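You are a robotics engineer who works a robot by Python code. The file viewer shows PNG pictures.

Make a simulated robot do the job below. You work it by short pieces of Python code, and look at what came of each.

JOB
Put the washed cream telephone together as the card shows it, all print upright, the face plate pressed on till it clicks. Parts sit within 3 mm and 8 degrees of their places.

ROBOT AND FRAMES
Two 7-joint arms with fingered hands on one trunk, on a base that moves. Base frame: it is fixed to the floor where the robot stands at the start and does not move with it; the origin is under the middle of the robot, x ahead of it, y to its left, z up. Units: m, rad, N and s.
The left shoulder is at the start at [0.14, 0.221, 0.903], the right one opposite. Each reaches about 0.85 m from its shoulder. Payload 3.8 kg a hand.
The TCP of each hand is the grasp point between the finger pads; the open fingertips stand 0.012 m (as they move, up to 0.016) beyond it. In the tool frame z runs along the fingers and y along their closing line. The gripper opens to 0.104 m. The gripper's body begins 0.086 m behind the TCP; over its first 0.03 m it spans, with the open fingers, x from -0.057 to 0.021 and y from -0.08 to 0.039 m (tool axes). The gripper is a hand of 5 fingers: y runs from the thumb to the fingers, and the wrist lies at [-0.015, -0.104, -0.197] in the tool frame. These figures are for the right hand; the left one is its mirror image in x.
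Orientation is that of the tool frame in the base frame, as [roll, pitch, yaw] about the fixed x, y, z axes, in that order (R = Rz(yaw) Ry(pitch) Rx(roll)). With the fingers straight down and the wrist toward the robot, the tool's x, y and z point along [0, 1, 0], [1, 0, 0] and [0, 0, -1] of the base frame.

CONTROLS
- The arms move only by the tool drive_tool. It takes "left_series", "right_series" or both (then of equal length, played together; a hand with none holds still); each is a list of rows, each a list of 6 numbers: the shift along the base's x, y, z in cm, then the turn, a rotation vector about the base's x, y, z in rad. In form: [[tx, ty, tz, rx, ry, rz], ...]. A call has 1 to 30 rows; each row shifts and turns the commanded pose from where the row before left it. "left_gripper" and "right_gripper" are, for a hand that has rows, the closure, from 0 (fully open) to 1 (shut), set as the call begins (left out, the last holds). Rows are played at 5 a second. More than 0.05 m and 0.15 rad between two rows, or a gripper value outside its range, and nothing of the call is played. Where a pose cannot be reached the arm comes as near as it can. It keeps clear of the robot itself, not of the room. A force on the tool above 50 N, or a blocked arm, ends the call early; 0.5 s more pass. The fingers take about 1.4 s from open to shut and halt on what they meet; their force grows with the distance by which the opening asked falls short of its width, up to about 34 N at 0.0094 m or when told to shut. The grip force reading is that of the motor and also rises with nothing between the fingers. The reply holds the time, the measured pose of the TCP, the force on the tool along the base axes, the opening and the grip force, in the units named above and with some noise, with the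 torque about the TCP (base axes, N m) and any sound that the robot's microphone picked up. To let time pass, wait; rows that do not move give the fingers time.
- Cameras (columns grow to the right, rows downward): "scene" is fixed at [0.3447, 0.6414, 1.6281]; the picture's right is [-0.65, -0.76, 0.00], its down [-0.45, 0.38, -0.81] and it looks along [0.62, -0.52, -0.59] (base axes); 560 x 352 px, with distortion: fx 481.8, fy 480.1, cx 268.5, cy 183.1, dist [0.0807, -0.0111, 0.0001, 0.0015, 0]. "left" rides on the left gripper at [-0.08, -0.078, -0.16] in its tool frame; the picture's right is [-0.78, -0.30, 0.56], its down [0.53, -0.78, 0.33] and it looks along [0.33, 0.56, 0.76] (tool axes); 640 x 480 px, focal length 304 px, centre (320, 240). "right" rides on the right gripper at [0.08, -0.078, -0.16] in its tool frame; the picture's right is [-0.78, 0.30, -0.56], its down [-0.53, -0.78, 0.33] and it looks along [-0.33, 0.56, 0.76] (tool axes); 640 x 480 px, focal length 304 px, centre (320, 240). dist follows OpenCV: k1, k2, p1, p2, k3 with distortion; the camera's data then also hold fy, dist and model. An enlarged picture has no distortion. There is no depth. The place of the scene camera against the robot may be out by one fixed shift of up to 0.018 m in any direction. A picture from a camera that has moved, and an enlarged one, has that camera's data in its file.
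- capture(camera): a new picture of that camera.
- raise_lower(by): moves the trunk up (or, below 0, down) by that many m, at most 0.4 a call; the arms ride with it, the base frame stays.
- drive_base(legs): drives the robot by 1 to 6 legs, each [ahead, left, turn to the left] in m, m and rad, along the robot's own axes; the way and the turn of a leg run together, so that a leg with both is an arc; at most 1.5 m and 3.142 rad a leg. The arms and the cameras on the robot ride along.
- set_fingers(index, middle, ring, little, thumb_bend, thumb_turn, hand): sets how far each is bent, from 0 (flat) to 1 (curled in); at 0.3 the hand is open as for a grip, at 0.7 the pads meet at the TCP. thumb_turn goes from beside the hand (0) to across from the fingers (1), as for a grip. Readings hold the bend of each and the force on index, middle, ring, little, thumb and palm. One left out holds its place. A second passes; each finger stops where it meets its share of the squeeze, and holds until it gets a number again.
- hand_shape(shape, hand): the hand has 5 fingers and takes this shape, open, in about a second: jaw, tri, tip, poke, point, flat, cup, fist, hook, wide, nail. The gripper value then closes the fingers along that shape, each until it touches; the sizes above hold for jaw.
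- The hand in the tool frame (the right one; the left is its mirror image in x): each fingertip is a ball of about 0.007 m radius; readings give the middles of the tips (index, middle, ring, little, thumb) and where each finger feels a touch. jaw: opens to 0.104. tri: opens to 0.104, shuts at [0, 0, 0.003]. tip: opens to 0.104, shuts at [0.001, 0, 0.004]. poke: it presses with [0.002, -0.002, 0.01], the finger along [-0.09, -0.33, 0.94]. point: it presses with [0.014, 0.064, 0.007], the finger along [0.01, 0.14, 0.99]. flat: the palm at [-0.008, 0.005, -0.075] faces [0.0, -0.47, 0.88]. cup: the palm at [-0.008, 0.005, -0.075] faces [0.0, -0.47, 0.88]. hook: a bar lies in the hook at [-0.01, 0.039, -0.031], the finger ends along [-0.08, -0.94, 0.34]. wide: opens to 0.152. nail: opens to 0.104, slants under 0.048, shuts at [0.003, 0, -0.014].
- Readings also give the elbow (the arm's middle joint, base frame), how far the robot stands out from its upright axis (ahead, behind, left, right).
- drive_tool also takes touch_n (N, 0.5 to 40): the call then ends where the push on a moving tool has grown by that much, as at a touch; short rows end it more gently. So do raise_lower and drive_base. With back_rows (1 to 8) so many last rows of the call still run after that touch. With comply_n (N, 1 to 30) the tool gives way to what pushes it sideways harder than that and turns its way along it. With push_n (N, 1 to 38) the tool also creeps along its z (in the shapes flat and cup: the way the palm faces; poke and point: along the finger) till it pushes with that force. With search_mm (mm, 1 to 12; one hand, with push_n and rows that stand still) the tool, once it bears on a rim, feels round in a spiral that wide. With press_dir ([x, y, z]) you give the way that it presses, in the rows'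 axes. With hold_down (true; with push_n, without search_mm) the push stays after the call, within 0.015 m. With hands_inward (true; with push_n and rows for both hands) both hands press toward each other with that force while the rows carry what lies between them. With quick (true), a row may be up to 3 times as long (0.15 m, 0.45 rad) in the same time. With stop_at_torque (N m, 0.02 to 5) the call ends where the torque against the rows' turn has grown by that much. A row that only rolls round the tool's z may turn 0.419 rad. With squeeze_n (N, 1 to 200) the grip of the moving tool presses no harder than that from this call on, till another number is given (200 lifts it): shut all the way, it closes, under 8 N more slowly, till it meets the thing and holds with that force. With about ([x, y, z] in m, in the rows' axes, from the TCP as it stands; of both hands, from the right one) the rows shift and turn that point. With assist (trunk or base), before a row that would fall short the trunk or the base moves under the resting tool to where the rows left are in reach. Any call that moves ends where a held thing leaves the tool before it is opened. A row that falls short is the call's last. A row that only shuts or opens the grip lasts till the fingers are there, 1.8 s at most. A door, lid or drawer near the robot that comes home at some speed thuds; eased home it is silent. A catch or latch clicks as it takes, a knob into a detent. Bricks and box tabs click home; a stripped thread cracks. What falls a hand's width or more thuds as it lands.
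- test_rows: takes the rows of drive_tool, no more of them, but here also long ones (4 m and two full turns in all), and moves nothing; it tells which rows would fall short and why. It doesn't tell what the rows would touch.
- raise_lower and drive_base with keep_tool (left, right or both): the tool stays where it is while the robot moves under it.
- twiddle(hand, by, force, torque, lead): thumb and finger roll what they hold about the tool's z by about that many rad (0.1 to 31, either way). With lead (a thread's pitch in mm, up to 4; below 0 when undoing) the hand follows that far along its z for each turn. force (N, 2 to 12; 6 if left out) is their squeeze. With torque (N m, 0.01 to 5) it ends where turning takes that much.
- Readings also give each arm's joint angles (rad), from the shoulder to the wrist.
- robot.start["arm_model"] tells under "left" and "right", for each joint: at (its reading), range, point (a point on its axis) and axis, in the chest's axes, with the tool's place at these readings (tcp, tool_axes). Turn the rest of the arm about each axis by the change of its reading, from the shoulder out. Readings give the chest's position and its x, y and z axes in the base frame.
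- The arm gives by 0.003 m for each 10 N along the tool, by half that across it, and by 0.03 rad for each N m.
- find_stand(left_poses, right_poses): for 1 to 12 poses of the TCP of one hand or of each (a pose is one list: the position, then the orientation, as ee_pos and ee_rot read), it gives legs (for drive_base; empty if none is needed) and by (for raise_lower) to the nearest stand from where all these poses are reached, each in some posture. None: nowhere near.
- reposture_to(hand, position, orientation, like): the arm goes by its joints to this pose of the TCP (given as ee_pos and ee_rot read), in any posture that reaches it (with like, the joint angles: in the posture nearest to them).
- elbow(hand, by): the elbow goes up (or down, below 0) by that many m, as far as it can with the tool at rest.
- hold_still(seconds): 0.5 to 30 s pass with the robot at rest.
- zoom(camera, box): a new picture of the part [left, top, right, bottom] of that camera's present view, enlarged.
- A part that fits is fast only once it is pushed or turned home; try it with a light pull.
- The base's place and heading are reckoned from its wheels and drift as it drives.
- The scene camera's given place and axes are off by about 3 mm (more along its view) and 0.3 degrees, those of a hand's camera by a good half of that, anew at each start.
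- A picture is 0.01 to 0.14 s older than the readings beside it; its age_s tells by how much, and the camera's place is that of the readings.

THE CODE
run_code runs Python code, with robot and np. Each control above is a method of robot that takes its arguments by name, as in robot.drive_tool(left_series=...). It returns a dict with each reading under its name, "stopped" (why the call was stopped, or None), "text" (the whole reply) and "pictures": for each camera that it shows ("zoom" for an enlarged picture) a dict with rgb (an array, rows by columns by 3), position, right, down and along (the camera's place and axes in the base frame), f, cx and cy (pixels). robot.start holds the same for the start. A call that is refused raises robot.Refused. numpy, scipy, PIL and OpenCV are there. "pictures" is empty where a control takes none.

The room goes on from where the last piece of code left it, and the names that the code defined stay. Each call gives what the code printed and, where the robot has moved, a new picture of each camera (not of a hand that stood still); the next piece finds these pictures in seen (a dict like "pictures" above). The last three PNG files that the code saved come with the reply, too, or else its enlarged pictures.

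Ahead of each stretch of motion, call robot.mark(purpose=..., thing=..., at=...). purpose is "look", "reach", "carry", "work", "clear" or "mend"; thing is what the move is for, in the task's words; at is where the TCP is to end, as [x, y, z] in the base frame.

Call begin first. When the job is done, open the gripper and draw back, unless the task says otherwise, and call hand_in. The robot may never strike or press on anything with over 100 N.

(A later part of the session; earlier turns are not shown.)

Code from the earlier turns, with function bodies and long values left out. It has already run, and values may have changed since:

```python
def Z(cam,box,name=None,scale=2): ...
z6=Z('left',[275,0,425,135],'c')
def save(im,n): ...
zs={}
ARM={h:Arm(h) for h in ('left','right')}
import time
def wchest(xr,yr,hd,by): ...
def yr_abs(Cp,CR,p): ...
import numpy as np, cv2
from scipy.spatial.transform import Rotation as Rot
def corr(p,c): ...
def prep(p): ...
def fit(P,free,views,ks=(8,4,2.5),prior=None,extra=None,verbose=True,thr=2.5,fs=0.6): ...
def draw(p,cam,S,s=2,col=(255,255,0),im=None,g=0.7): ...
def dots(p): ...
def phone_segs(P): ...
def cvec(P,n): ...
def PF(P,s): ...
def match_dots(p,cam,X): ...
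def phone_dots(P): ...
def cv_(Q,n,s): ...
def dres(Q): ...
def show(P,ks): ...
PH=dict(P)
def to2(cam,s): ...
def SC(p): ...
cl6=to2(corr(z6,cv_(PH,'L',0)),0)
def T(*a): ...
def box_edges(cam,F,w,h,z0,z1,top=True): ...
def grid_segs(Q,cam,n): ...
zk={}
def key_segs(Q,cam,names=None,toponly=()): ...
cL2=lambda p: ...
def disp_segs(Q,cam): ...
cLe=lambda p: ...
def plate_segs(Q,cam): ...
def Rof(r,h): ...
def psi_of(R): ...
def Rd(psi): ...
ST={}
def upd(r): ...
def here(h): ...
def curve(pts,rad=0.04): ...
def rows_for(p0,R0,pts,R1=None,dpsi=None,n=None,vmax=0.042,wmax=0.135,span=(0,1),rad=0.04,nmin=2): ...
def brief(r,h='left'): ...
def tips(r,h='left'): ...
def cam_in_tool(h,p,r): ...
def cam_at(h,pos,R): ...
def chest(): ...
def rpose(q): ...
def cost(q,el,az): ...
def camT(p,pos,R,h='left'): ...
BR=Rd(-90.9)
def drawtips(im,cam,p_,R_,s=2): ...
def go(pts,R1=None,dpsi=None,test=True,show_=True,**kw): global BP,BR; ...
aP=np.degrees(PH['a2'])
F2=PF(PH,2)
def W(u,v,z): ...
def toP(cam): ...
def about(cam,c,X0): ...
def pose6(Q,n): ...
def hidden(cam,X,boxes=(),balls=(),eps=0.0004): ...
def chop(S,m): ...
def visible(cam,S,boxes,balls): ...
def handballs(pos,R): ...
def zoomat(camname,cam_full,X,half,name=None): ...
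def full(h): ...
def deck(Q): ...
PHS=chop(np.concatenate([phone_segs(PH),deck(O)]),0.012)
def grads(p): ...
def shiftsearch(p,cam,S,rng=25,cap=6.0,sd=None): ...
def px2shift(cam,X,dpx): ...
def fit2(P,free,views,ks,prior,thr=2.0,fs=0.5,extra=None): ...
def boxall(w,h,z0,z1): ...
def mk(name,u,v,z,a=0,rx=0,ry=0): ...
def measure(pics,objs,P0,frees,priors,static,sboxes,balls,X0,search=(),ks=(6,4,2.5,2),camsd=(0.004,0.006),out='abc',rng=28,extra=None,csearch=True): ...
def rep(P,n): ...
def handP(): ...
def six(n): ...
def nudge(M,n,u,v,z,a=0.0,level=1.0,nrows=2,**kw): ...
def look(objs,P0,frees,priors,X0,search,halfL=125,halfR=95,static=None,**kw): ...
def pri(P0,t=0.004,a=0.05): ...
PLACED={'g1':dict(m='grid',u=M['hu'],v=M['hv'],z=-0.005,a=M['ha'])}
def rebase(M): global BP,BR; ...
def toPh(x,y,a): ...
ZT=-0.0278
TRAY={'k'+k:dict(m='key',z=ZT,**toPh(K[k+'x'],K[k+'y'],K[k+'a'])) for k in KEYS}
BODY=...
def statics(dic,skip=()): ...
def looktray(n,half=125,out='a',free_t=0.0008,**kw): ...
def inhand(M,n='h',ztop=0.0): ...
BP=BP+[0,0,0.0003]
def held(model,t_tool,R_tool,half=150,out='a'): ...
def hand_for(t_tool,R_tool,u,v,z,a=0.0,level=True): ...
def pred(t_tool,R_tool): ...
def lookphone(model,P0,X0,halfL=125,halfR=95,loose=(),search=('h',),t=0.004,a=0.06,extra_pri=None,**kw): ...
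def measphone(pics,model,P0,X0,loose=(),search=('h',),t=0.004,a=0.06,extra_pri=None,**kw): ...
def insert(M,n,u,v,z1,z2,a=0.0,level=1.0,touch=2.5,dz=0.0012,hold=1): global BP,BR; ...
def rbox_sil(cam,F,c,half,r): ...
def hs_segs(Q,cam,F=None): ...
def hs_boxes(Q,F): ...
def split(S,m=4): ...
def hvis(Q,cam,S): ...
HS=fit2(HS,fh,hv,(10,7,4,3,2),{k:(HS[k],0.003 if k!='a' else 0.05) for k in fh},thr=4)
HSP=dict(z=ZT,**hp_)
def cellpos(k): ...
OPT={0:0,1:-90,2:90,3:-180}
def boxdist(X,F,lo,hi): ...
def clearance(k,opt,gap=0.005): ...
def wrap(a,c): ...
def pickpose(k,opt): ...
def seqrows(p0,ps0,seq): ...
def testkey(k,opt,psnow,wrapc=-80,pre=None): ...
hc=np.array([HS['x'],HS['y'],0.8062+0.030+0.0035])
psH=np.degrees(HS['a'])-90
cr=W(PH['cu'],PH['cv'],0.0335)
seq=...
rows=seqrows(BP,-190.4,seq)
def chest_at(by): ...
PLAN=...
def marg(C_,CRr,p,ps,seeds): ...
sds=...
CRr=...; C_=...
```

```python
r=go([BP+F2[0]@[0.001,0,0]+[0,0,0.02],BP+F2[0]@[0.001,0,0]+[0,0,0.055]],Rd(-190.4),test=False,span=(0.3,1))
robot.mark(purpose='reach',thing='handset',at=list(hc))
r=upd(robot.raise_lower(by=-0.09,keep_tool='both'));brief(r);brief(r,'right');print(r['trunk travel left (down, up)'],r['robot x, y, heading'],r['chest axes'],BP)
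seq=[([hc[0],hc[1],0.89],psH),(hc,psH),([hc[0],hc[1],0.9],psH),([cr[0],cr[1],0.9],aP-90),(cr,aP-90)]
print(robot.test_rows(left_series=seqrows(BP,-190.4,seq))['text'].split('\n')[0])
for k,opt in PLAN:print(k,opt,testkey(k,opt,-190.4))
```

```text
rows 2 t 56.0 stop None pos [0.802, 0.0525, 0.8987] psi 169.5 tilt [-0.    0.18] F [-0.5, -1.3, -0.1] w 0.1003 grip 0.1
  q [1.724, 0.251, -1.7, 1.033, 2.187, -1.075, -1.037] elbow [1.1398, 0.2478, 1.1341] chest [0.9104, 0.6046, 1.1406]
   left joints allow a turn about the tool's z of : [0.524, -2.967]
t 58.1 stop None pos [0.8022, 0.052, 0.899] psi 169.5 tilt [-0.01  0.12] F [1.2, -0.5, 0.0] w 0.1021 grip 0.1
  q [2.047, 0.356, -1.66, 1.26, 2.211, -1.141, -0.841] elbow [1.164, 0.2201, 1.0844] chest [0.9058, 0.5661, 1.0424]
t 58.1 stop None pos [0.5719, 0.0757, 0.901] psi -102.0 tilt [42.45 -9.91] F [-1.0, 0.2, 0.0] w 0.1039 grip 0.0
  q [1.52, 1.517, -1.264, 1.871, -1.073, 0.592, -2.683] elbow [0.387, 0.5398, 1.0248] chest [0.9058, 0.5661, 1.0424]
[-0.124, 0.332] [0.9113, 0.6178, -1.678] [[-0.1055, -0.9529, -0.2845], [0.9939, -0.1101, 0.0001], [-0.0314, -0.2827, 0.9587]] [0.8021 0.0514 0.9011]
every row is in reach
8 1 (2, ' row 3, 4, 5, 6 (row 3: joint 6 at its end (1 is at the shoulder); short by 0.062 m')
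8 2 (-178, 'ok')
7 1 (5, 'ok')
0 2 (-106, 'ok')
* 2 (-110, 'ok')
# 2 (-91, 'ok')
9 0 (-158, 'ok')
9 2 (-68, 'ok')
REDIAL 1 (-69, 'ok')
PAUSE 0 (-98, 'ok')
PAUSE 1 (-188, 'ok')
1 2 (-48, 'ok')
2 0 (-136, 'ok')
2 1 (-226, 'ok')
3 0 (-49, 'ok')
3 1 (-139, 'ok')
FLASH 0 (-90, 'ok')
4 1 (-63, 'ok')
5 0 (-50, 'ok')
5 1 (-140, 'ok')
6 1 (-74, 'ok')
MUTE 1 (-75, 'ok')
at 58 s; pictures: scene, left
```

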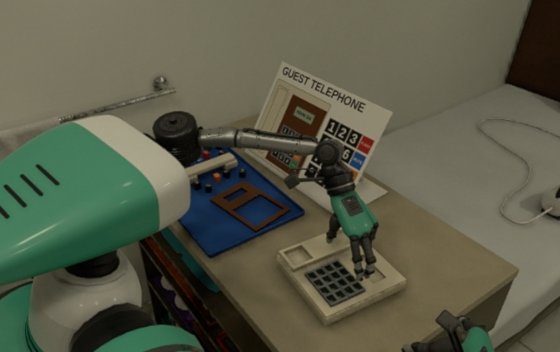

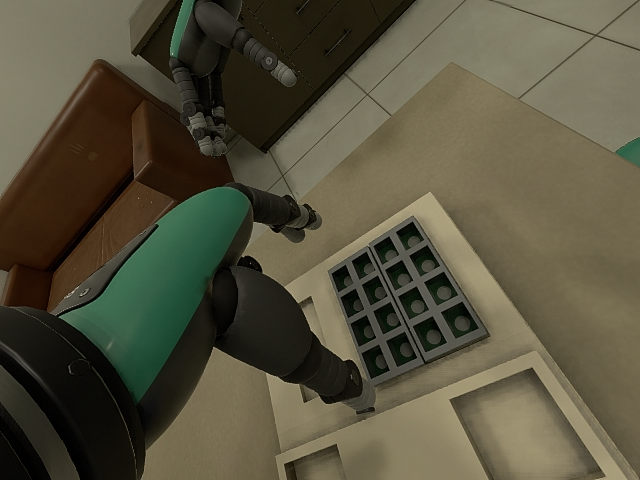

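```python
r=go([[hc[0],hc[1],0.90],[hc[0],hc[1],0.866]],Rd(psH),left_gripper=0.6,rad=0.03);tips(r)
def look_hs(pose,X0,static,boxes,free,half=190,right=False,sd=0.001):
    X0=np.array(X0,float);hp,hR=handP();balls=handballs(hp,hR)
    zL=zoomat('left',camT(full('left'),BP,BR),W(*X0),half);pics={'L':(zL,toP(camT(zL,BP,BR)))}
    if right:
        cR=robot.capture(camera='right')['pictures']['right'];zR=zoomat('right',cR,W(*X0),110);pics['R']=(zR,toP(corr(zR,cvec(PH,'R'))))
    P=dict(pose);pr={k:(P[k],sd if k[-1] in 'uvz' else 0.03) for k in free};views=[];ns=len(static)
    for n,(p,cam) in pics.items():
        for i in range(6):P['c%s%d'%(n,i)]=0.0;pr['c%s%d'%(n,i)]=(0,0.004 if i<3 else 0.005)
        cf=lambda Q,cam=cam,n=n:about(cam,cvec(Q,'c'+n),X0)
        sf=lambda Q,cf=cf:np.concatenate([static,split(hs_segs(HS,cf(Q),pose6(Q,'h')),8)])
        def vf(Q,cam,S):
            hb=hs_boxes(HS,pose6(Q,'h'));return visible(cam,S,boxes,balls)&~hidden(cam,S.mean(1),hb,eps=0.003)
        views.append((p,cf,sf,vf));S=sf(P);ok=vf(P,cam,S)
        if right:ok[ns:]=False
        d=-px2shift(cam,X0,shiftsearch(p,cam,S[ok],22))
        for i in range(3):P['c%s%d'%(n,i)]=d[i]
    P=fit2(P,list(pr),views,(9,6,4,2.5,2),pr,thr=2.5);P['_X0']=X0
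    for (p,cf,sf,vf),o in zip(views,'ab'):
        S=sf(P);save(draw(p,cf(P),S[vf(P,cf(P),S)]),o)
    rep(P,'h');print((cvec(P,'cL')*1e3).round(1));return P
S_,B_=statics(TRAY)
M=look_hs(mk('h',HSP['u'],HSP['v'],ZT,HSP['a']),[HSP['u'],HSP['v'],ZT+0.02],S_,B_,['hu','hv','ha'])
t_,R_=inhand(M,'h',0.03);print(t_,R_)
```

```text
rows 19 t 62.4 stop None pos [1.362, 0.0333, 0.8654] psi 176.5 tilt [0.04 0.06] F [0.6, 0.5, 0.1] w 0.041 grip 0.1
  q [1.962, 1.094, -1.641, 0.712, 2.211, -1.812, -1.812] elbow [1.3509, 0.3177, 1.0461] chest [0.906, 0.5665, 1.0426]
   left joints allow a turn about the tool's z of : [0.175, -4.538]
  tips [[-0.0085, 0.0278, 0.0043], [0.0075, 0.0273, 0.0035], [0.0249, -0.0073, -0.0557], [0.0359, -0.0079, -0.0624], [0.0, -0.0283, 0.0029]] bend [0.54, 0.54, 0.95, 0.96, 0.55, 1.0] ff [0.0, 0.1, 0.1, 0.0, 0.0, 0.0]
h u -551.43(0.21) v -58.93(0.14) z -27.80(0.00) a 6.84(0.18) rx 0.00(0.00) ry 0.00(0.00) [(862, 0.47)]
[-1.2  0.5  0.3 -1.9  0.9 -1.1]
[-0.0005  0.0014  0.0302] [[-0.0014  1.     -0.0018]
 [ 1.      0.0014 -0.0011]
 [-0.0011 -0.0018 -1.    ]]
at 62 s; pictures: scene, left, a.png
```

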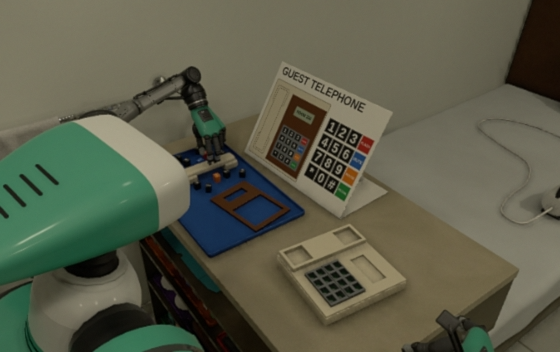

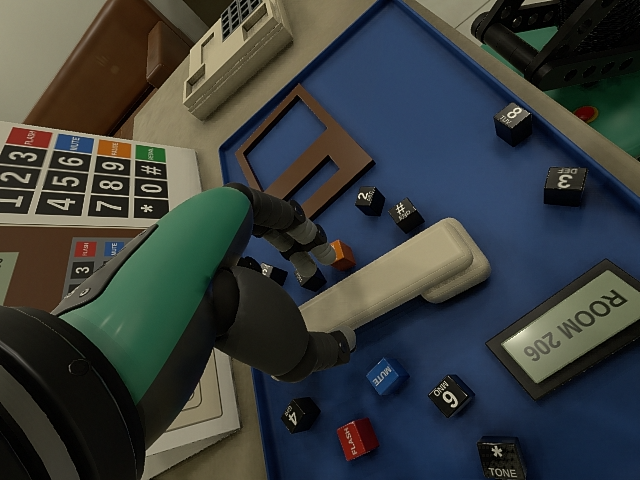

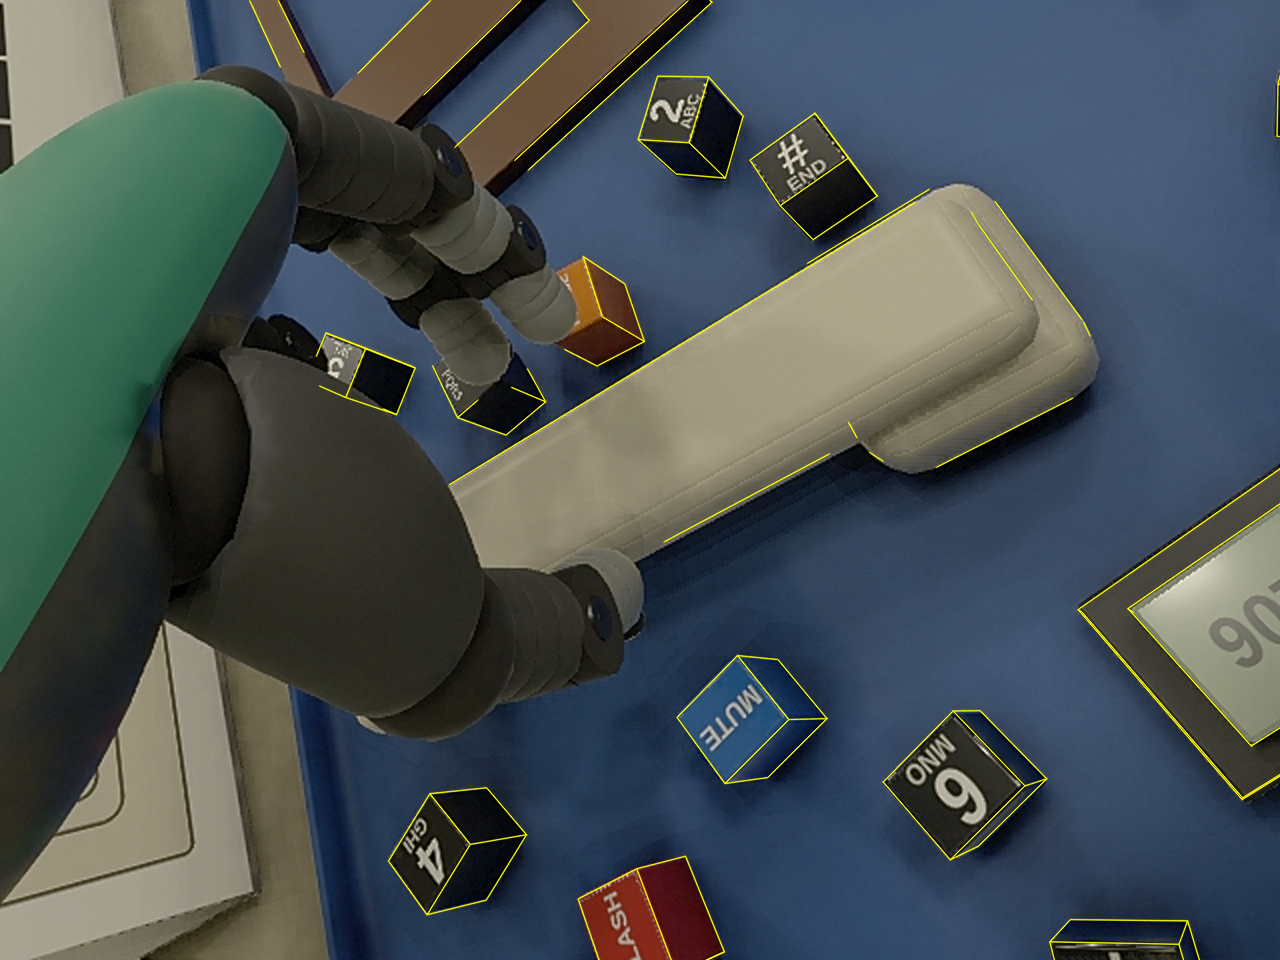

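```python
hp,hR=handP();ballsH=handballs(hp,hR);X0h=M['_X0']
zh=[Z('left',b) for b in ([260,160,480,325],[270,320,490,480],[420,260,640,425],[440,80,640,230],[430,330,630,480],[220,70,420,220])]
camH=[toP(camT(z_,BP,BR)) for z_ in zh]
TP={}
for n,o in TRAY.items():TP.update({n+'u':o['u'],n+'v':o['v'],n+'a':o['a']})
TP.update(mk('h',M['hu'],M['hv'],ZT,M['ha']));TP.update({'H'+k:HS[k] for k in ('s','ew','el','eh','r1','hw','hl','ht','top','r2')});TP['Hhw']=0.034
prT={k:(TP[k],0.0015 if k[-1]!='a' else 0.04) for k in TP if k not in ('hz','hrx','hry')}
groups={'H':cvec(M,'cL'),'S':np.zeros(6),'L':np.zeros(6),'Z':np.zeros(6)}
for g,c_ in groups.items():
    for i in range(6):TP['c%s%d'%(g,i)]=c_[i];prT['c%s%d'%(g,i)]=(0,(0.003 if g=='H' else 0.0007) if i<3 else (0.004 if g=='H' else 0.0015))
def tray_of(Q): return {n:dict(o,u=Q[n+'u'],v=Q[n+'v'],a=Q[n+'a']) for n,o in TRAY.items()}
def Hq(Q): return {k[1:]:Q[k] for k in Q if k[0]=='H'}
_c={}
def tstat(Q):
    key=tuple(Q[n+s] for n in TRAY for s in 'uva')
    if _c.get('k')!=key:_c['k']=key;_c['v']=statics(tray_of(Q))
    return _c['v']
tv=[]
for p,cam,g in [(z_,c_,'H') for z_,c_ in zip(zh,camH)]+[(zs[n],toP(SC(zs[n])),'S') for n in ('k1','k2','k3','k4')]+[(zk[n],toP(cLe(zk[n])),'L') for n in 'abcd']+[(z6,toP(cl6),'Z')]:
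    cf=lambda Q,cam=cam,g=g:about(cam,cvec(Q,'c'+g),X0h)
    sf=lambda Q,cf=cf:np.concatenate([tstat(Q)[0],split(hs_segs(Hq(Q),cf(Q),pose6(Q,'h')),8)])
    vf=lambda Q,cam,S,g=g:visible(cam,S,tstat(Q)[1],ballsH if g=='H' else [])&~hidden(cam,S.mean(1),hs_boxes(Hq(Q),pose6(Q,'h')),eps=0.0025)
    tv.append((p,cf,sf,vf))
t0=time.time();TP=fit2(TP,list(prT),tv,(5,3),prT,thr=2.5);print(time.time()-t0,TP['_info'])
for n,o in TRAY.items():print(n,'%.2f %.2f %.1f'%((TP[n+'u']-o['u'])*1e3,(TP[n+'v']-o['v'])*1e3,(TP[n+'a']-o['a'])*57.3),end=' | ')
show(TP,[k for k in TP if k[0]=='H']+['cH%d'%i for i in range(6)])
for j,o in ((0,'a'),(1,'b')):
    p,cf,sf,vf=tv[j];S=sf(TP);save(draw(p,cf(TP),S[vf(TP,cf(TP),S)]),o)
```

```text
24.972901821136475 [(570, 0.37), (372, 0.44), (416, 0.51), (178, 1.27), (392, 0.7), (444, 0.4), (1139, 0.35), (1033, 0.41), (900, 0.31), (568, 0.21), (679, 0.37), (534, 0.25), (389, 0.18), (295, 0.15), (1225, 0.27)]
k9 -0.11 -0.10 0.3 | k* -0.13 0.03 -0.7 | k1 -0.15 0.04 0.8 | kREDIAL -0.16 -0.10 -2.2 | k0 -0.14 -0.06 -1.1 | k6 -0.25 -0.13 -0.8 | kMUTE 0.16 0.01 0.1 | kFLASH -0.42 0.02 0.1 | k4 0.29 -0.02 0.2 | k3 -0.05 -0.05 0.7 | k8 0.17 0.11 -0.8 | k# 0.05 -0.03 -1.2 | k2 -0.51 0.16 0.2 | kPAUSE -0.00 -0.12 -0.8 | k7 0.12 -0.09 1.3 | k5 -0.01 0.01 0.8 | disp 0.21 -0.44 0.1 | plate -0.00 0.05 0.0 | {'Hs': (67.66, 0.11), 'Hew': (45.96, 0.25), 'Hel': (45.79, 1.02), 'Heh': (26.24, 0.25), 'Hr1': (8.62, 0.3), 'Hhw': (33.93, 0.36), 'Hhl': (171.11, 1.01), 'Hht': (20.59, 0.7), 'Htop': (38.26, 0.36), 'Hr2': (8.69, 0.85), 'cH0': (-1.1, 0.29), 'cH1': (0.4, 0.27), 'cH2': (0.49, 0.11), 'cH3': (-1.64, 0.98), 'cH4': (1.94, 0.59), 'cH5': (-0.83, 0.87)}
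at 62 s; pictures: a.png, b.png
```

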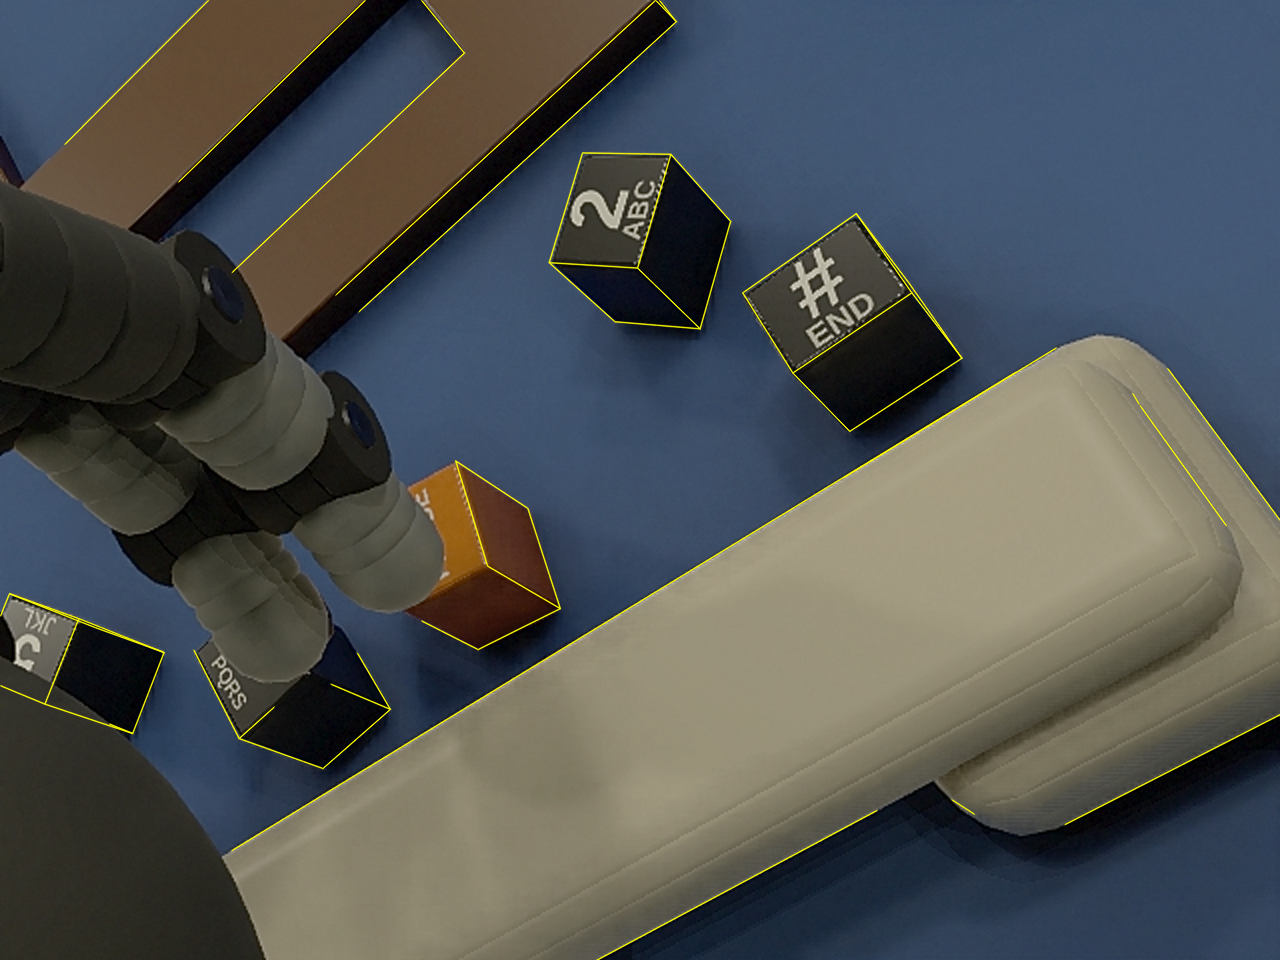

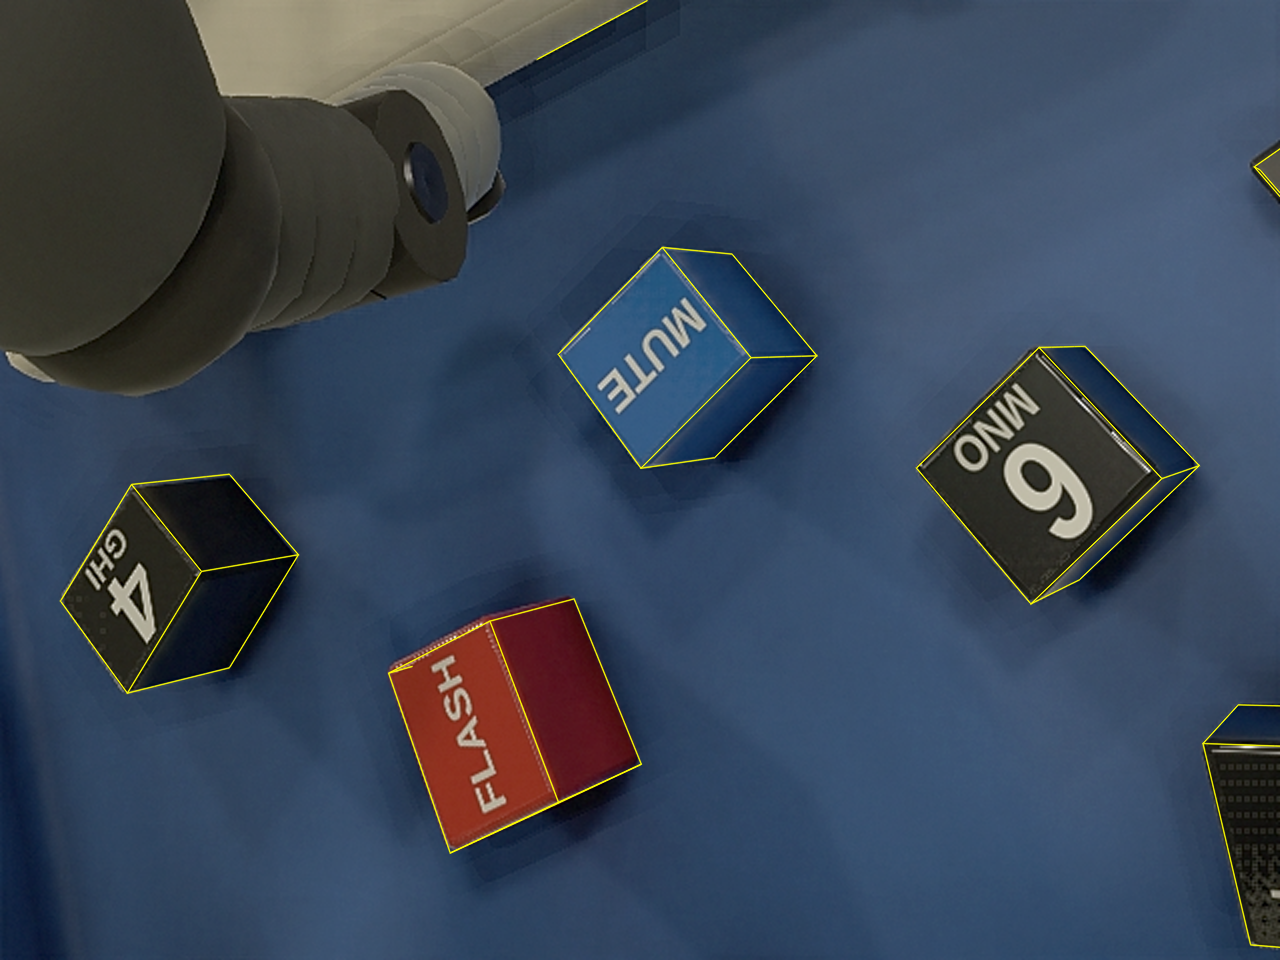

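```python
TRAY=tray_of(TP);HS.update(Hq(TP))
for k in six('h')[:4]:M[k]=TP[k]
for i in range(6):M['cL%d'%i]=TP['cH%d'%i]
t_,R_=inhand(M,'h',0.029);rebase(M);d=BR@(t_-np.array([-0.0003,-0.0003,0.0035]));print(d)
r=go([BP+[d[0],d[1],-0.009],BP+d],n=4,test=False,rad=0.01)
r=upd(robot.drive_tool(left_series=[[0,0,0,0,0,0]],left_gripper=1.0,squeeze_n=14));brief(r);tips(r)
S_,B_=statics(TRAY)
M=look_hs(mk('h',TP['hu'],TP['hv'],ZT,TP['ha']),[HSP['u'],HSP['v'],ZT+0.02],S_,B_,['hu','hv','ha'])
t0_,R0_=inhand(M);print(t0_,R0_)
```

```text
[-0.0014  0.0004 -0.0279]
rows 4 t 63.5 stop None pos [1.3604, 0.0326, 0.8369] psi 176.5 tilt [0.04 0.17] F [-0.4, -0.1, -0.5] w 0.041 grip 0.1
  q [1.895, 1.108, -1.63, 0.744, 2.222, -1.759, -1.831] elbow [1.3503, 0.3216, 1.033] chest [0.9061, 0.5665, 1.0426]
   left joints allow a turn about the tool's z of : [0.349, -4.712]
t 64.8 stop None pos [1.3604, 0.0324, 0.8367] psi 176.5 tilt [-0.02  0.17] F [-0.7, -0.2, 0.2] w 0.0292 grip 13.5
  q [1.895, 1.108, -1.63, 0.742, 2.222, -1.759, -1.831] elbow [1.3503, 0.3216, 1.033] chest [0.906, 0.5666, 1.0426]
   left_mean force : [0.06, 0.05, -0.09]
   left_touch : [[-0.01, 0.0167, 0.0044], [0.0095, 0.0162, 0.0033], None, None, [-0.0006, -0.0165, 0.003]]
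   right_mean force : [0.11, -0.06, -0.01]
   left joints allow a turn about the tool's z of : [0.349, -4.712]
  tips [[-0.0086, 0.0215, 0.0035], [0.0089, 0.0214, 0.0046], [0.0252, -0.0072, -0.0604], [0.0358, -0.0067, -0.0658], [-0.0001, -0.0218, 0.0026]] bend [0.58, 0.59, 0.98, 0.99, 0.59, 1.0] ff [6.6, 5.9, 0.1, 0.1, 12.4, 0.0]
h u -550.24(0.29) v -59.07(0.13) z -27.80(0.00) a 7.26(0.27) rx 0.00(0.00) ry 0.00(0.00) [(676, 0.37)]
[ 0.6  0.1  0.  -1.7  1.4 -0.5]
[-0.0004  0.0005  0.0325] [[ 0.0053  1.     -0.0015]
 [ 1.     -0.0053 -0.0015]
 [-0.0016 -0.0015 -1.    ]]
at 65 s; pictures: scene, left, a.png
```

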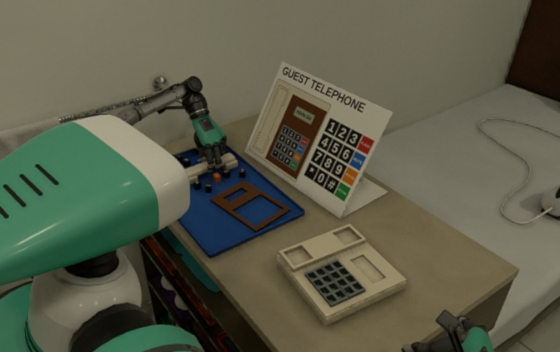

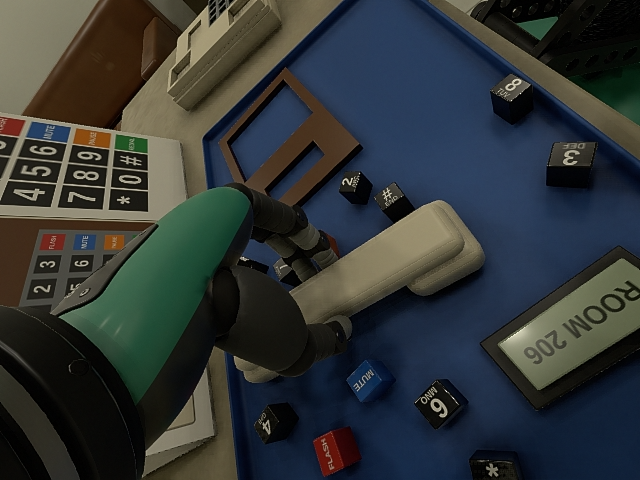

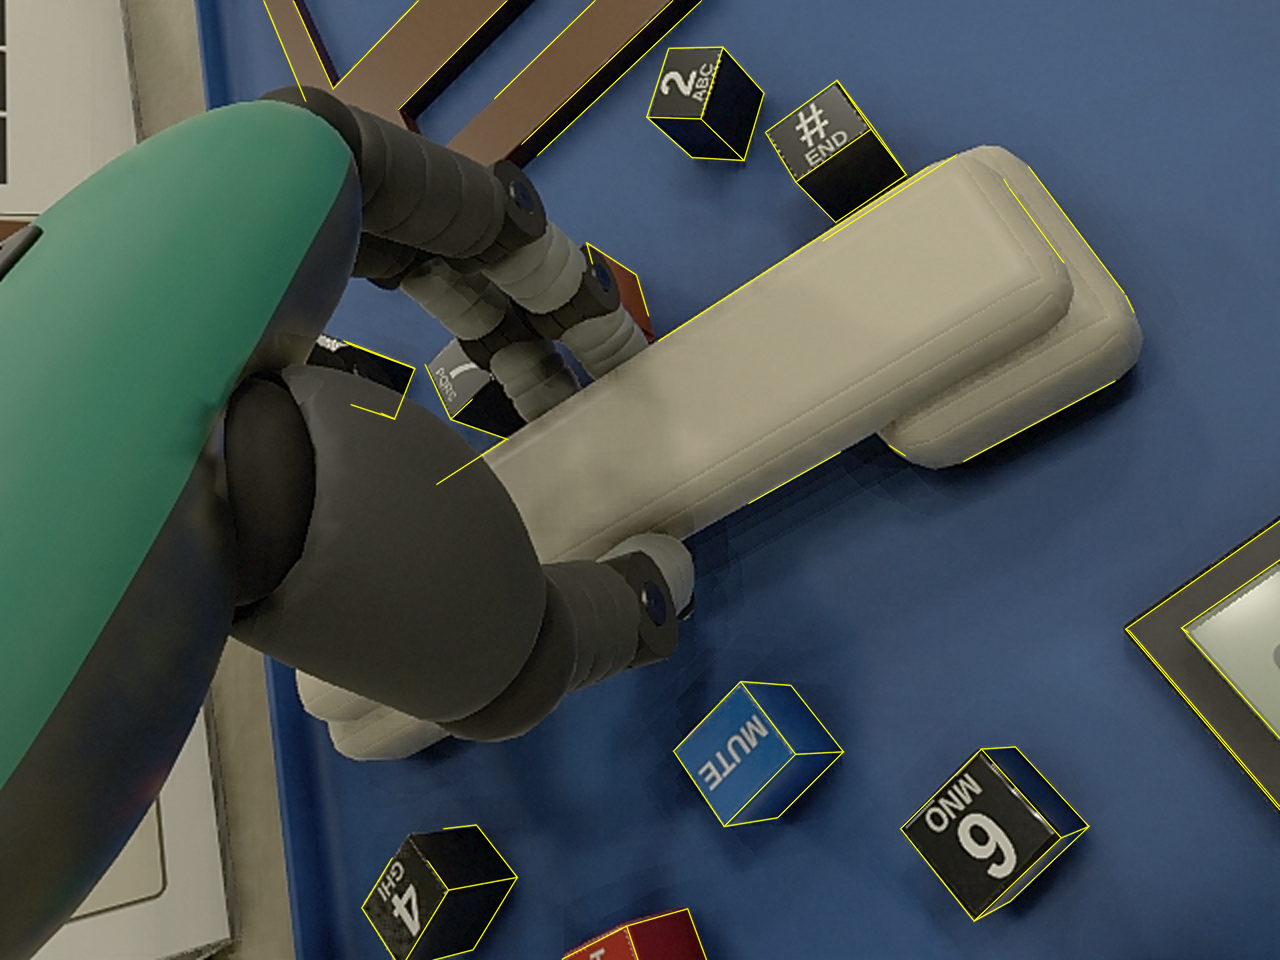

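```python
rebase(M)
tg,Rt=hand_for(t0_,R0_,PH['cu'],PH['cv'],0.017,level=False);print(tg,psi_of(Rt))
robot.mark(purpose='carry',thing='handset',at=list(tg-[0,0,0.017]))
r=go([[BP[0],BP[1],0.915],[tg[0],tg[1],0.915],tg],Rt,span=(0.15,0.85),vmax=0.036,rad=0.035);tips(r)
S_,B_=statics(PLACED)
M=look_hs(pred(t0_,R0_),[PH['cu']+0.02,PH['cv']-0.02,0.02],np.concatenate([PHS,S_]),BODY+B_,six('h'),right=True,sd=0.003)
```

```text
[0.8992 0.0177 0.8834] 169.0957633027911
rows 20 t 70.0 stop None pos [0.8997, 0.0179, 0.8822] psi 169.2 tilt [0.04 0.05] F [-0.2, -0.3, -1.3] w 0.0284 grip 13.6
  q [2.005, 0.552, -1.653, 1.272, 2.229, -1.23, -1.019] elbow [1.2192, 0.2281, 1.0683] chest [0.9058, 0.5649, 1.041]
   left_touch : [[-0.0083, 0.0169, 0.0038], [0.0088, 0.0172, 0.004], None, None, [-0.0001, -0.0174, 0.0033]]
   left joints allow a turn about the tool's z of : [0.873, -3.84]
  tips [[-0.0086, 0.0215, 0.0035], [0.0089, 0.0214, 0.0046], [0.0245, -0.0054, -0.0665], [0.0372, -0.0044, -0.0709], [-0.0001, -0.0218, 0.0026]] bend [0.59, 0.59, 1.0, 1.0, 0.59, 1.0] ff [6.4, 6.1, 0.0, 0.0, 12.4, 0.0]
h u -100.84(0.62) v 37.63(0.16) z 16.94(0.20) a -1.14(0.35) rx 1.29(0.20) ry 0.38(0.90) [(872, 0.21), (959, 0.26)]
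[-1.3 -0.8  0.6 -1.  -0.2  0.4]
at 70 s; pictures: scene, left, a.png, b.png
```

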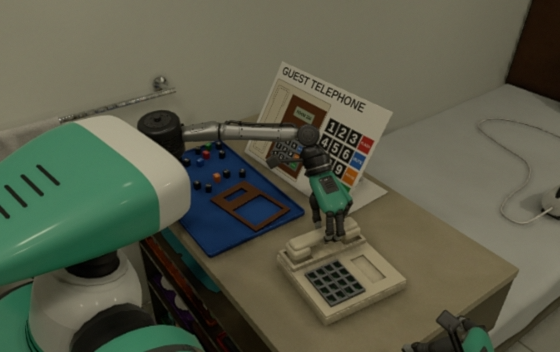

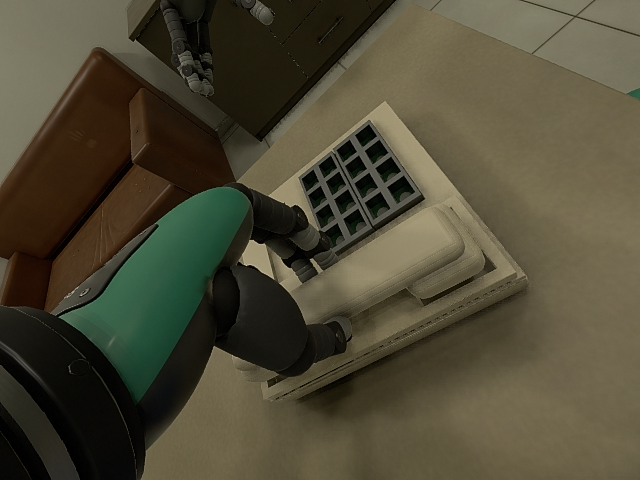

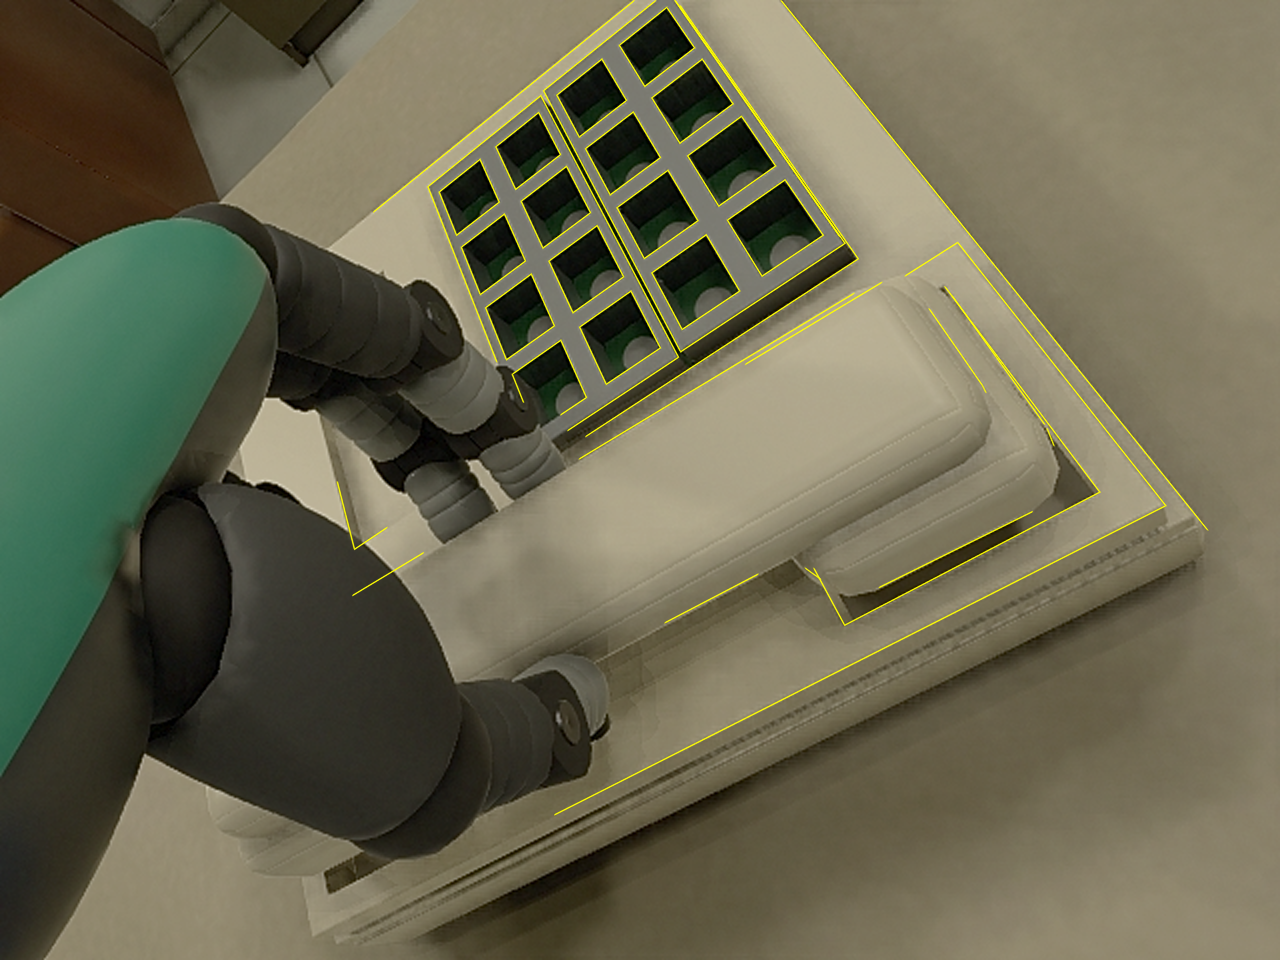

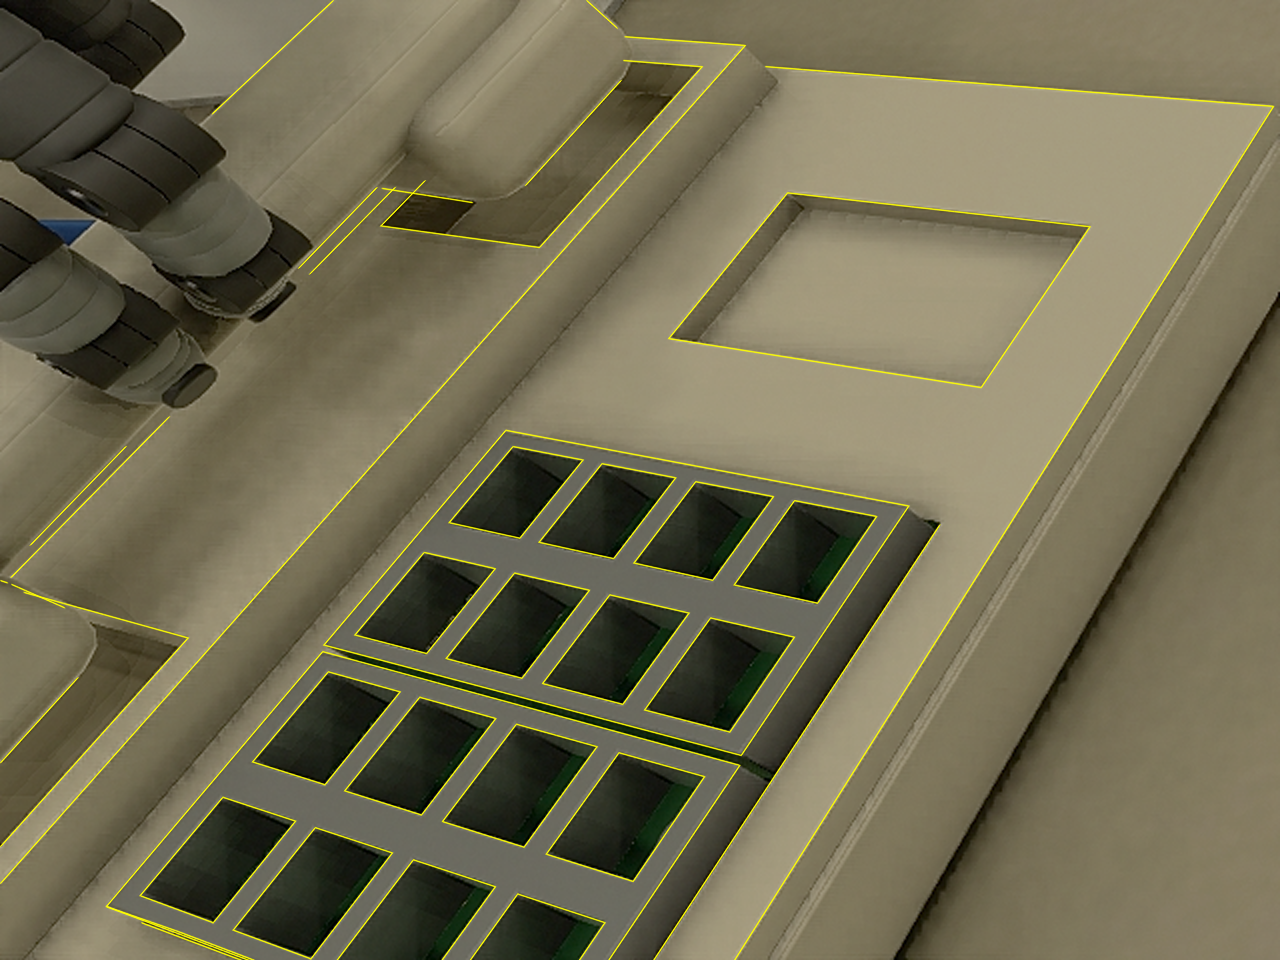

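```python
P0=insert(M,'h',PH['cu'],PH['cv'],0.0155,-0.002,a=0,level=0.8,touch=3.0,dz=0.003)
M=look_hs(dict(P0,hz=0.0),[PH['cu']+0.02,PH['cv']-0.02,0.02],np.concatenate([PHS,S_]),BODY+B_,six('h'),right=True,sd=0.003)
```

```text
t 72.4 stop stopped in row 8 (left hand): the force on the tool changed by as much as was asked; the commanded pose now lies on the row's line, as far along as the tool got pos [0.8995, 0.0196, 0.8653] psi 169.9 tilt [-0.12  1.13] F [-0.6, 0.4, 0.2] w 0.0285 grip 14.0
  q [1.969, 0.55, -1.649, 1.262, 2.22, -1.218, -1.021] elbow [1.2187, 0.2272, 1.0572] chest [0.9058, 0.565, 1.0409]
   left_touch : [[-0.0081, 0.0172, 0.0044], [0.0087, 0.0168, 0.0039], None, None, [0.0004, -0.0171, 0.0034]]
   left joints allow a turn about the tool's z of : [0.873, -3.665]
   stopped in row 8 (left hand) : the force on the tool changed by as much as was asked; the commanded pose now lies on the row's line, as far along as the tool got
h u -100.16(0.44) v 38.12(0.15) z 0.20(0.18) a 0.83(0.23) rx 0.24(0.25) ry -2.52(0.77) [(876, 0.21), (885, 0.25)]
[-2.4 -1.4  3.2 -1.   0.3 -4.2]
at 72 s; pictures: scene, left, a.png, b.png
```

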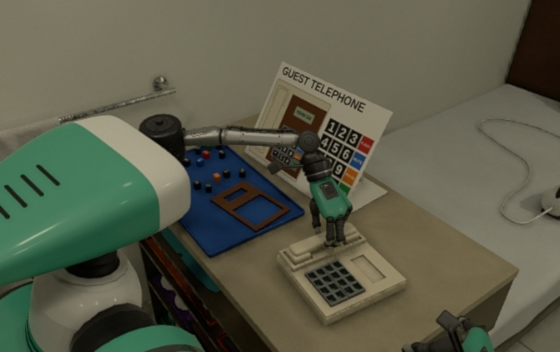

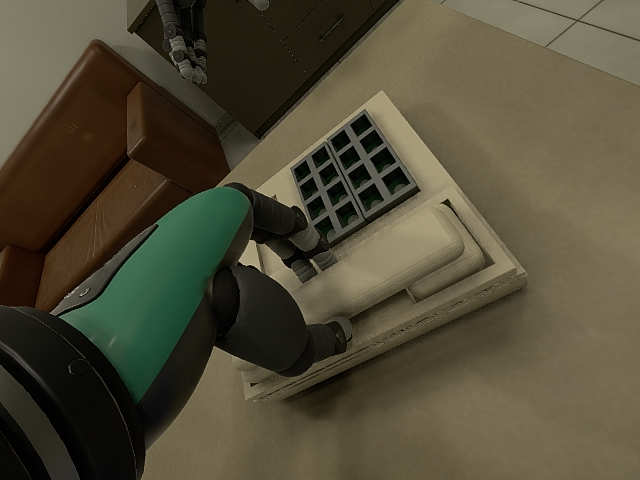

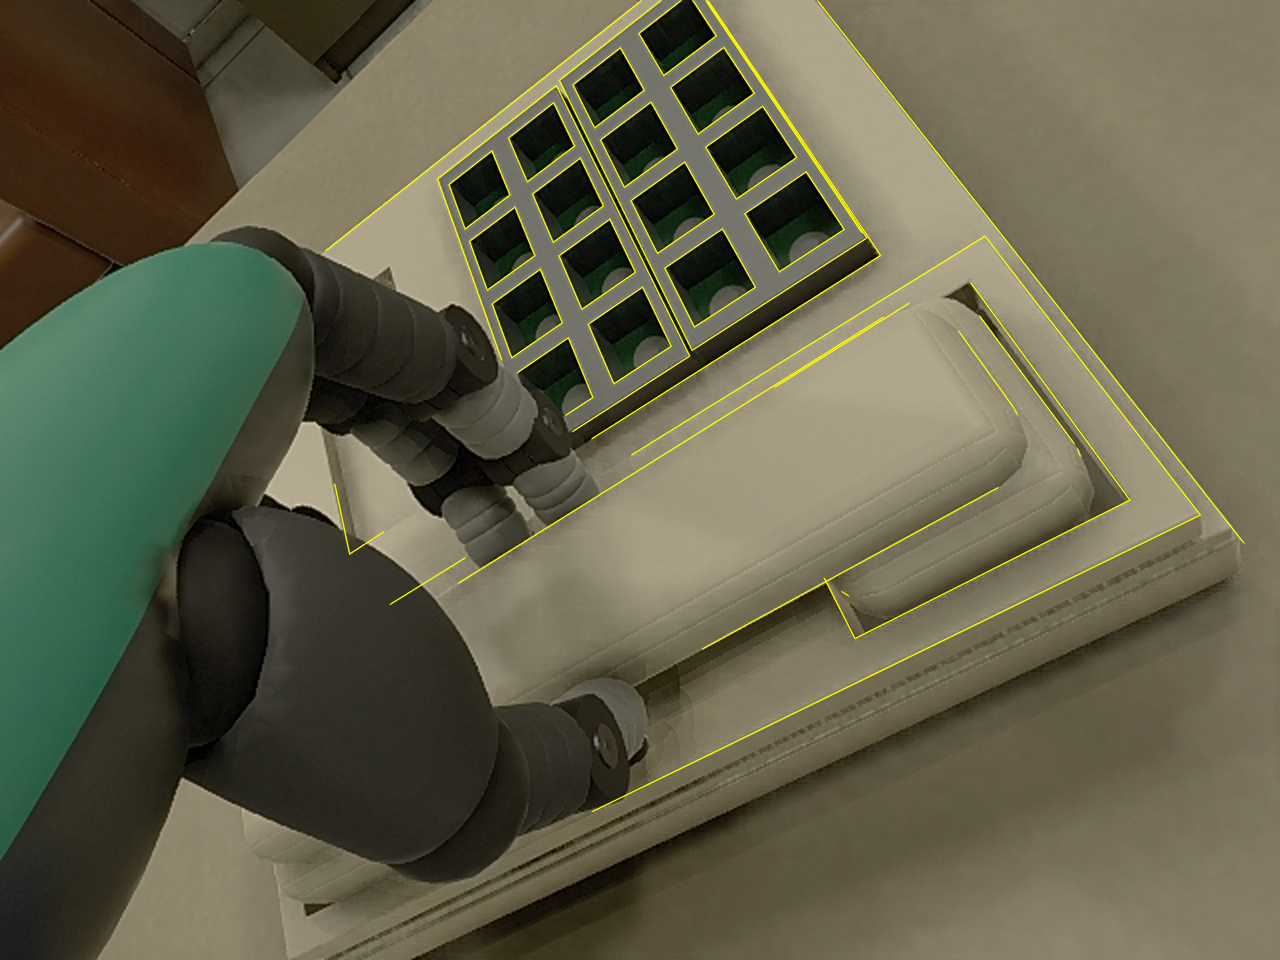

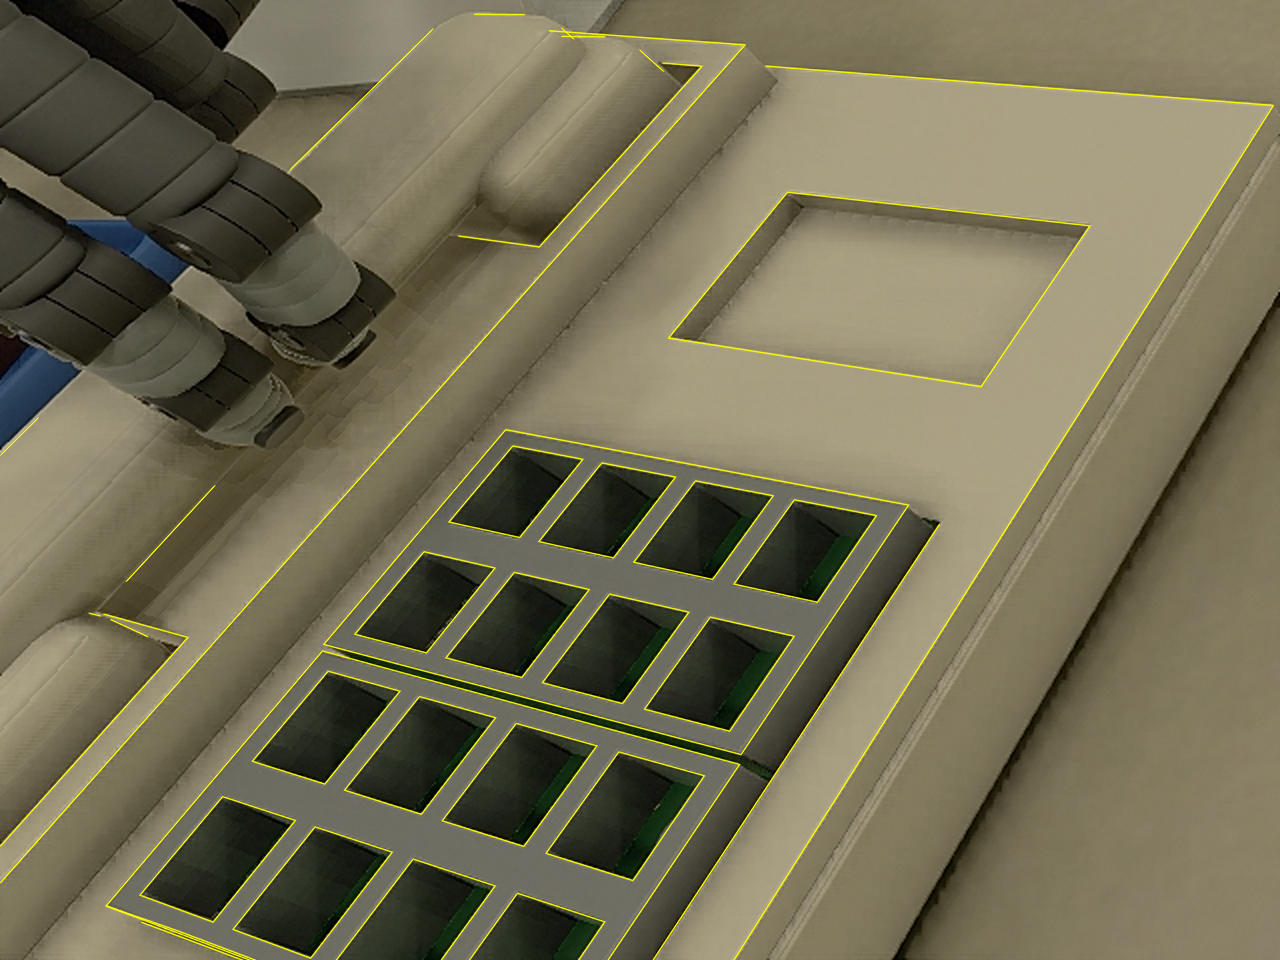

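```python
rebase(M)
robot.mark(purpose='clear',thing='handset',at=list(BP+[0,0,0.045]))
r=upd(robot.drive_tool(left_series=[[0,0,0,0,0,0]],left_gripper=0.57))
r=go([BP+[0,0,0.045]],Rd(psi_of(BR)),test=False,nmin=3)
r=upd(robot.hand_shape(shape='tip',hand='left'));brief(r);tips(r)
M=look_hs(mk('h',PH['cu'],PH['cv'],0,0.01),[PH['cu']+0.02,PH['cv']-0.02,0.02],np.concatenate([PHS,S_]),BODY+B_,six('h'),right=True,sd=0.002)
```

```text
rows 3 t 75.2 stop None pos [0.8984, 0.0192, 0.9106] psi 169.8 tilt [ 0.11 -0.25] F [-0.5, -0.4, 0.3] w 0.0445 grip 0.1
  q [2.028, 0.545, -1.602, 1.258, 2.21, -1.279, -0.972] elbow [1.2178, 0.2291, 1.0724] chest [0.9058, 0.565, 1.041]
   left joints allow a turn about the tool's z of : [0.873, -3.665]
t 76.1 stop None pos [0.8985, 0.0193, 0.9106] psi 169.8 tilt [ 0.11 -0.25] F [0.1, -0.6, -0.5] w 0.095 grip 0.0
  q [2.028, 0.545, -1.602, 1.26, 2.21, -1.279, -0.972] elbow [1.2178, 0.2291, 1.0724] chest [0.9058, 0.565, 1.041]
  tips [[-0.0008, 0.056, 0.0024], [0.0096, -0.0041, -0.043], [0.0251, -0.0071, -0.0555], [0.0357, -0.0082, -0.0621], [0.0006, -0.0594, 0.0016]] bend [0.31, 0.91, 0.95, 0.96, 0.35, 0.98] ff [0.0, 0.0, 0.0, 0.0, 0.0, 0.0]
h u -100.91(0.30) v 38.10(0.17) z 0.26(0.12) a 0.68(0.15) rx -0.11(0.19) ry 0.14(0.56) [(978, 0.17), (907, 0.23)]
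[ 1.2  0.   0.7  3.4  1.7 -4.6]
at 76 s; pictures: scene, left, a.png, b.png
```

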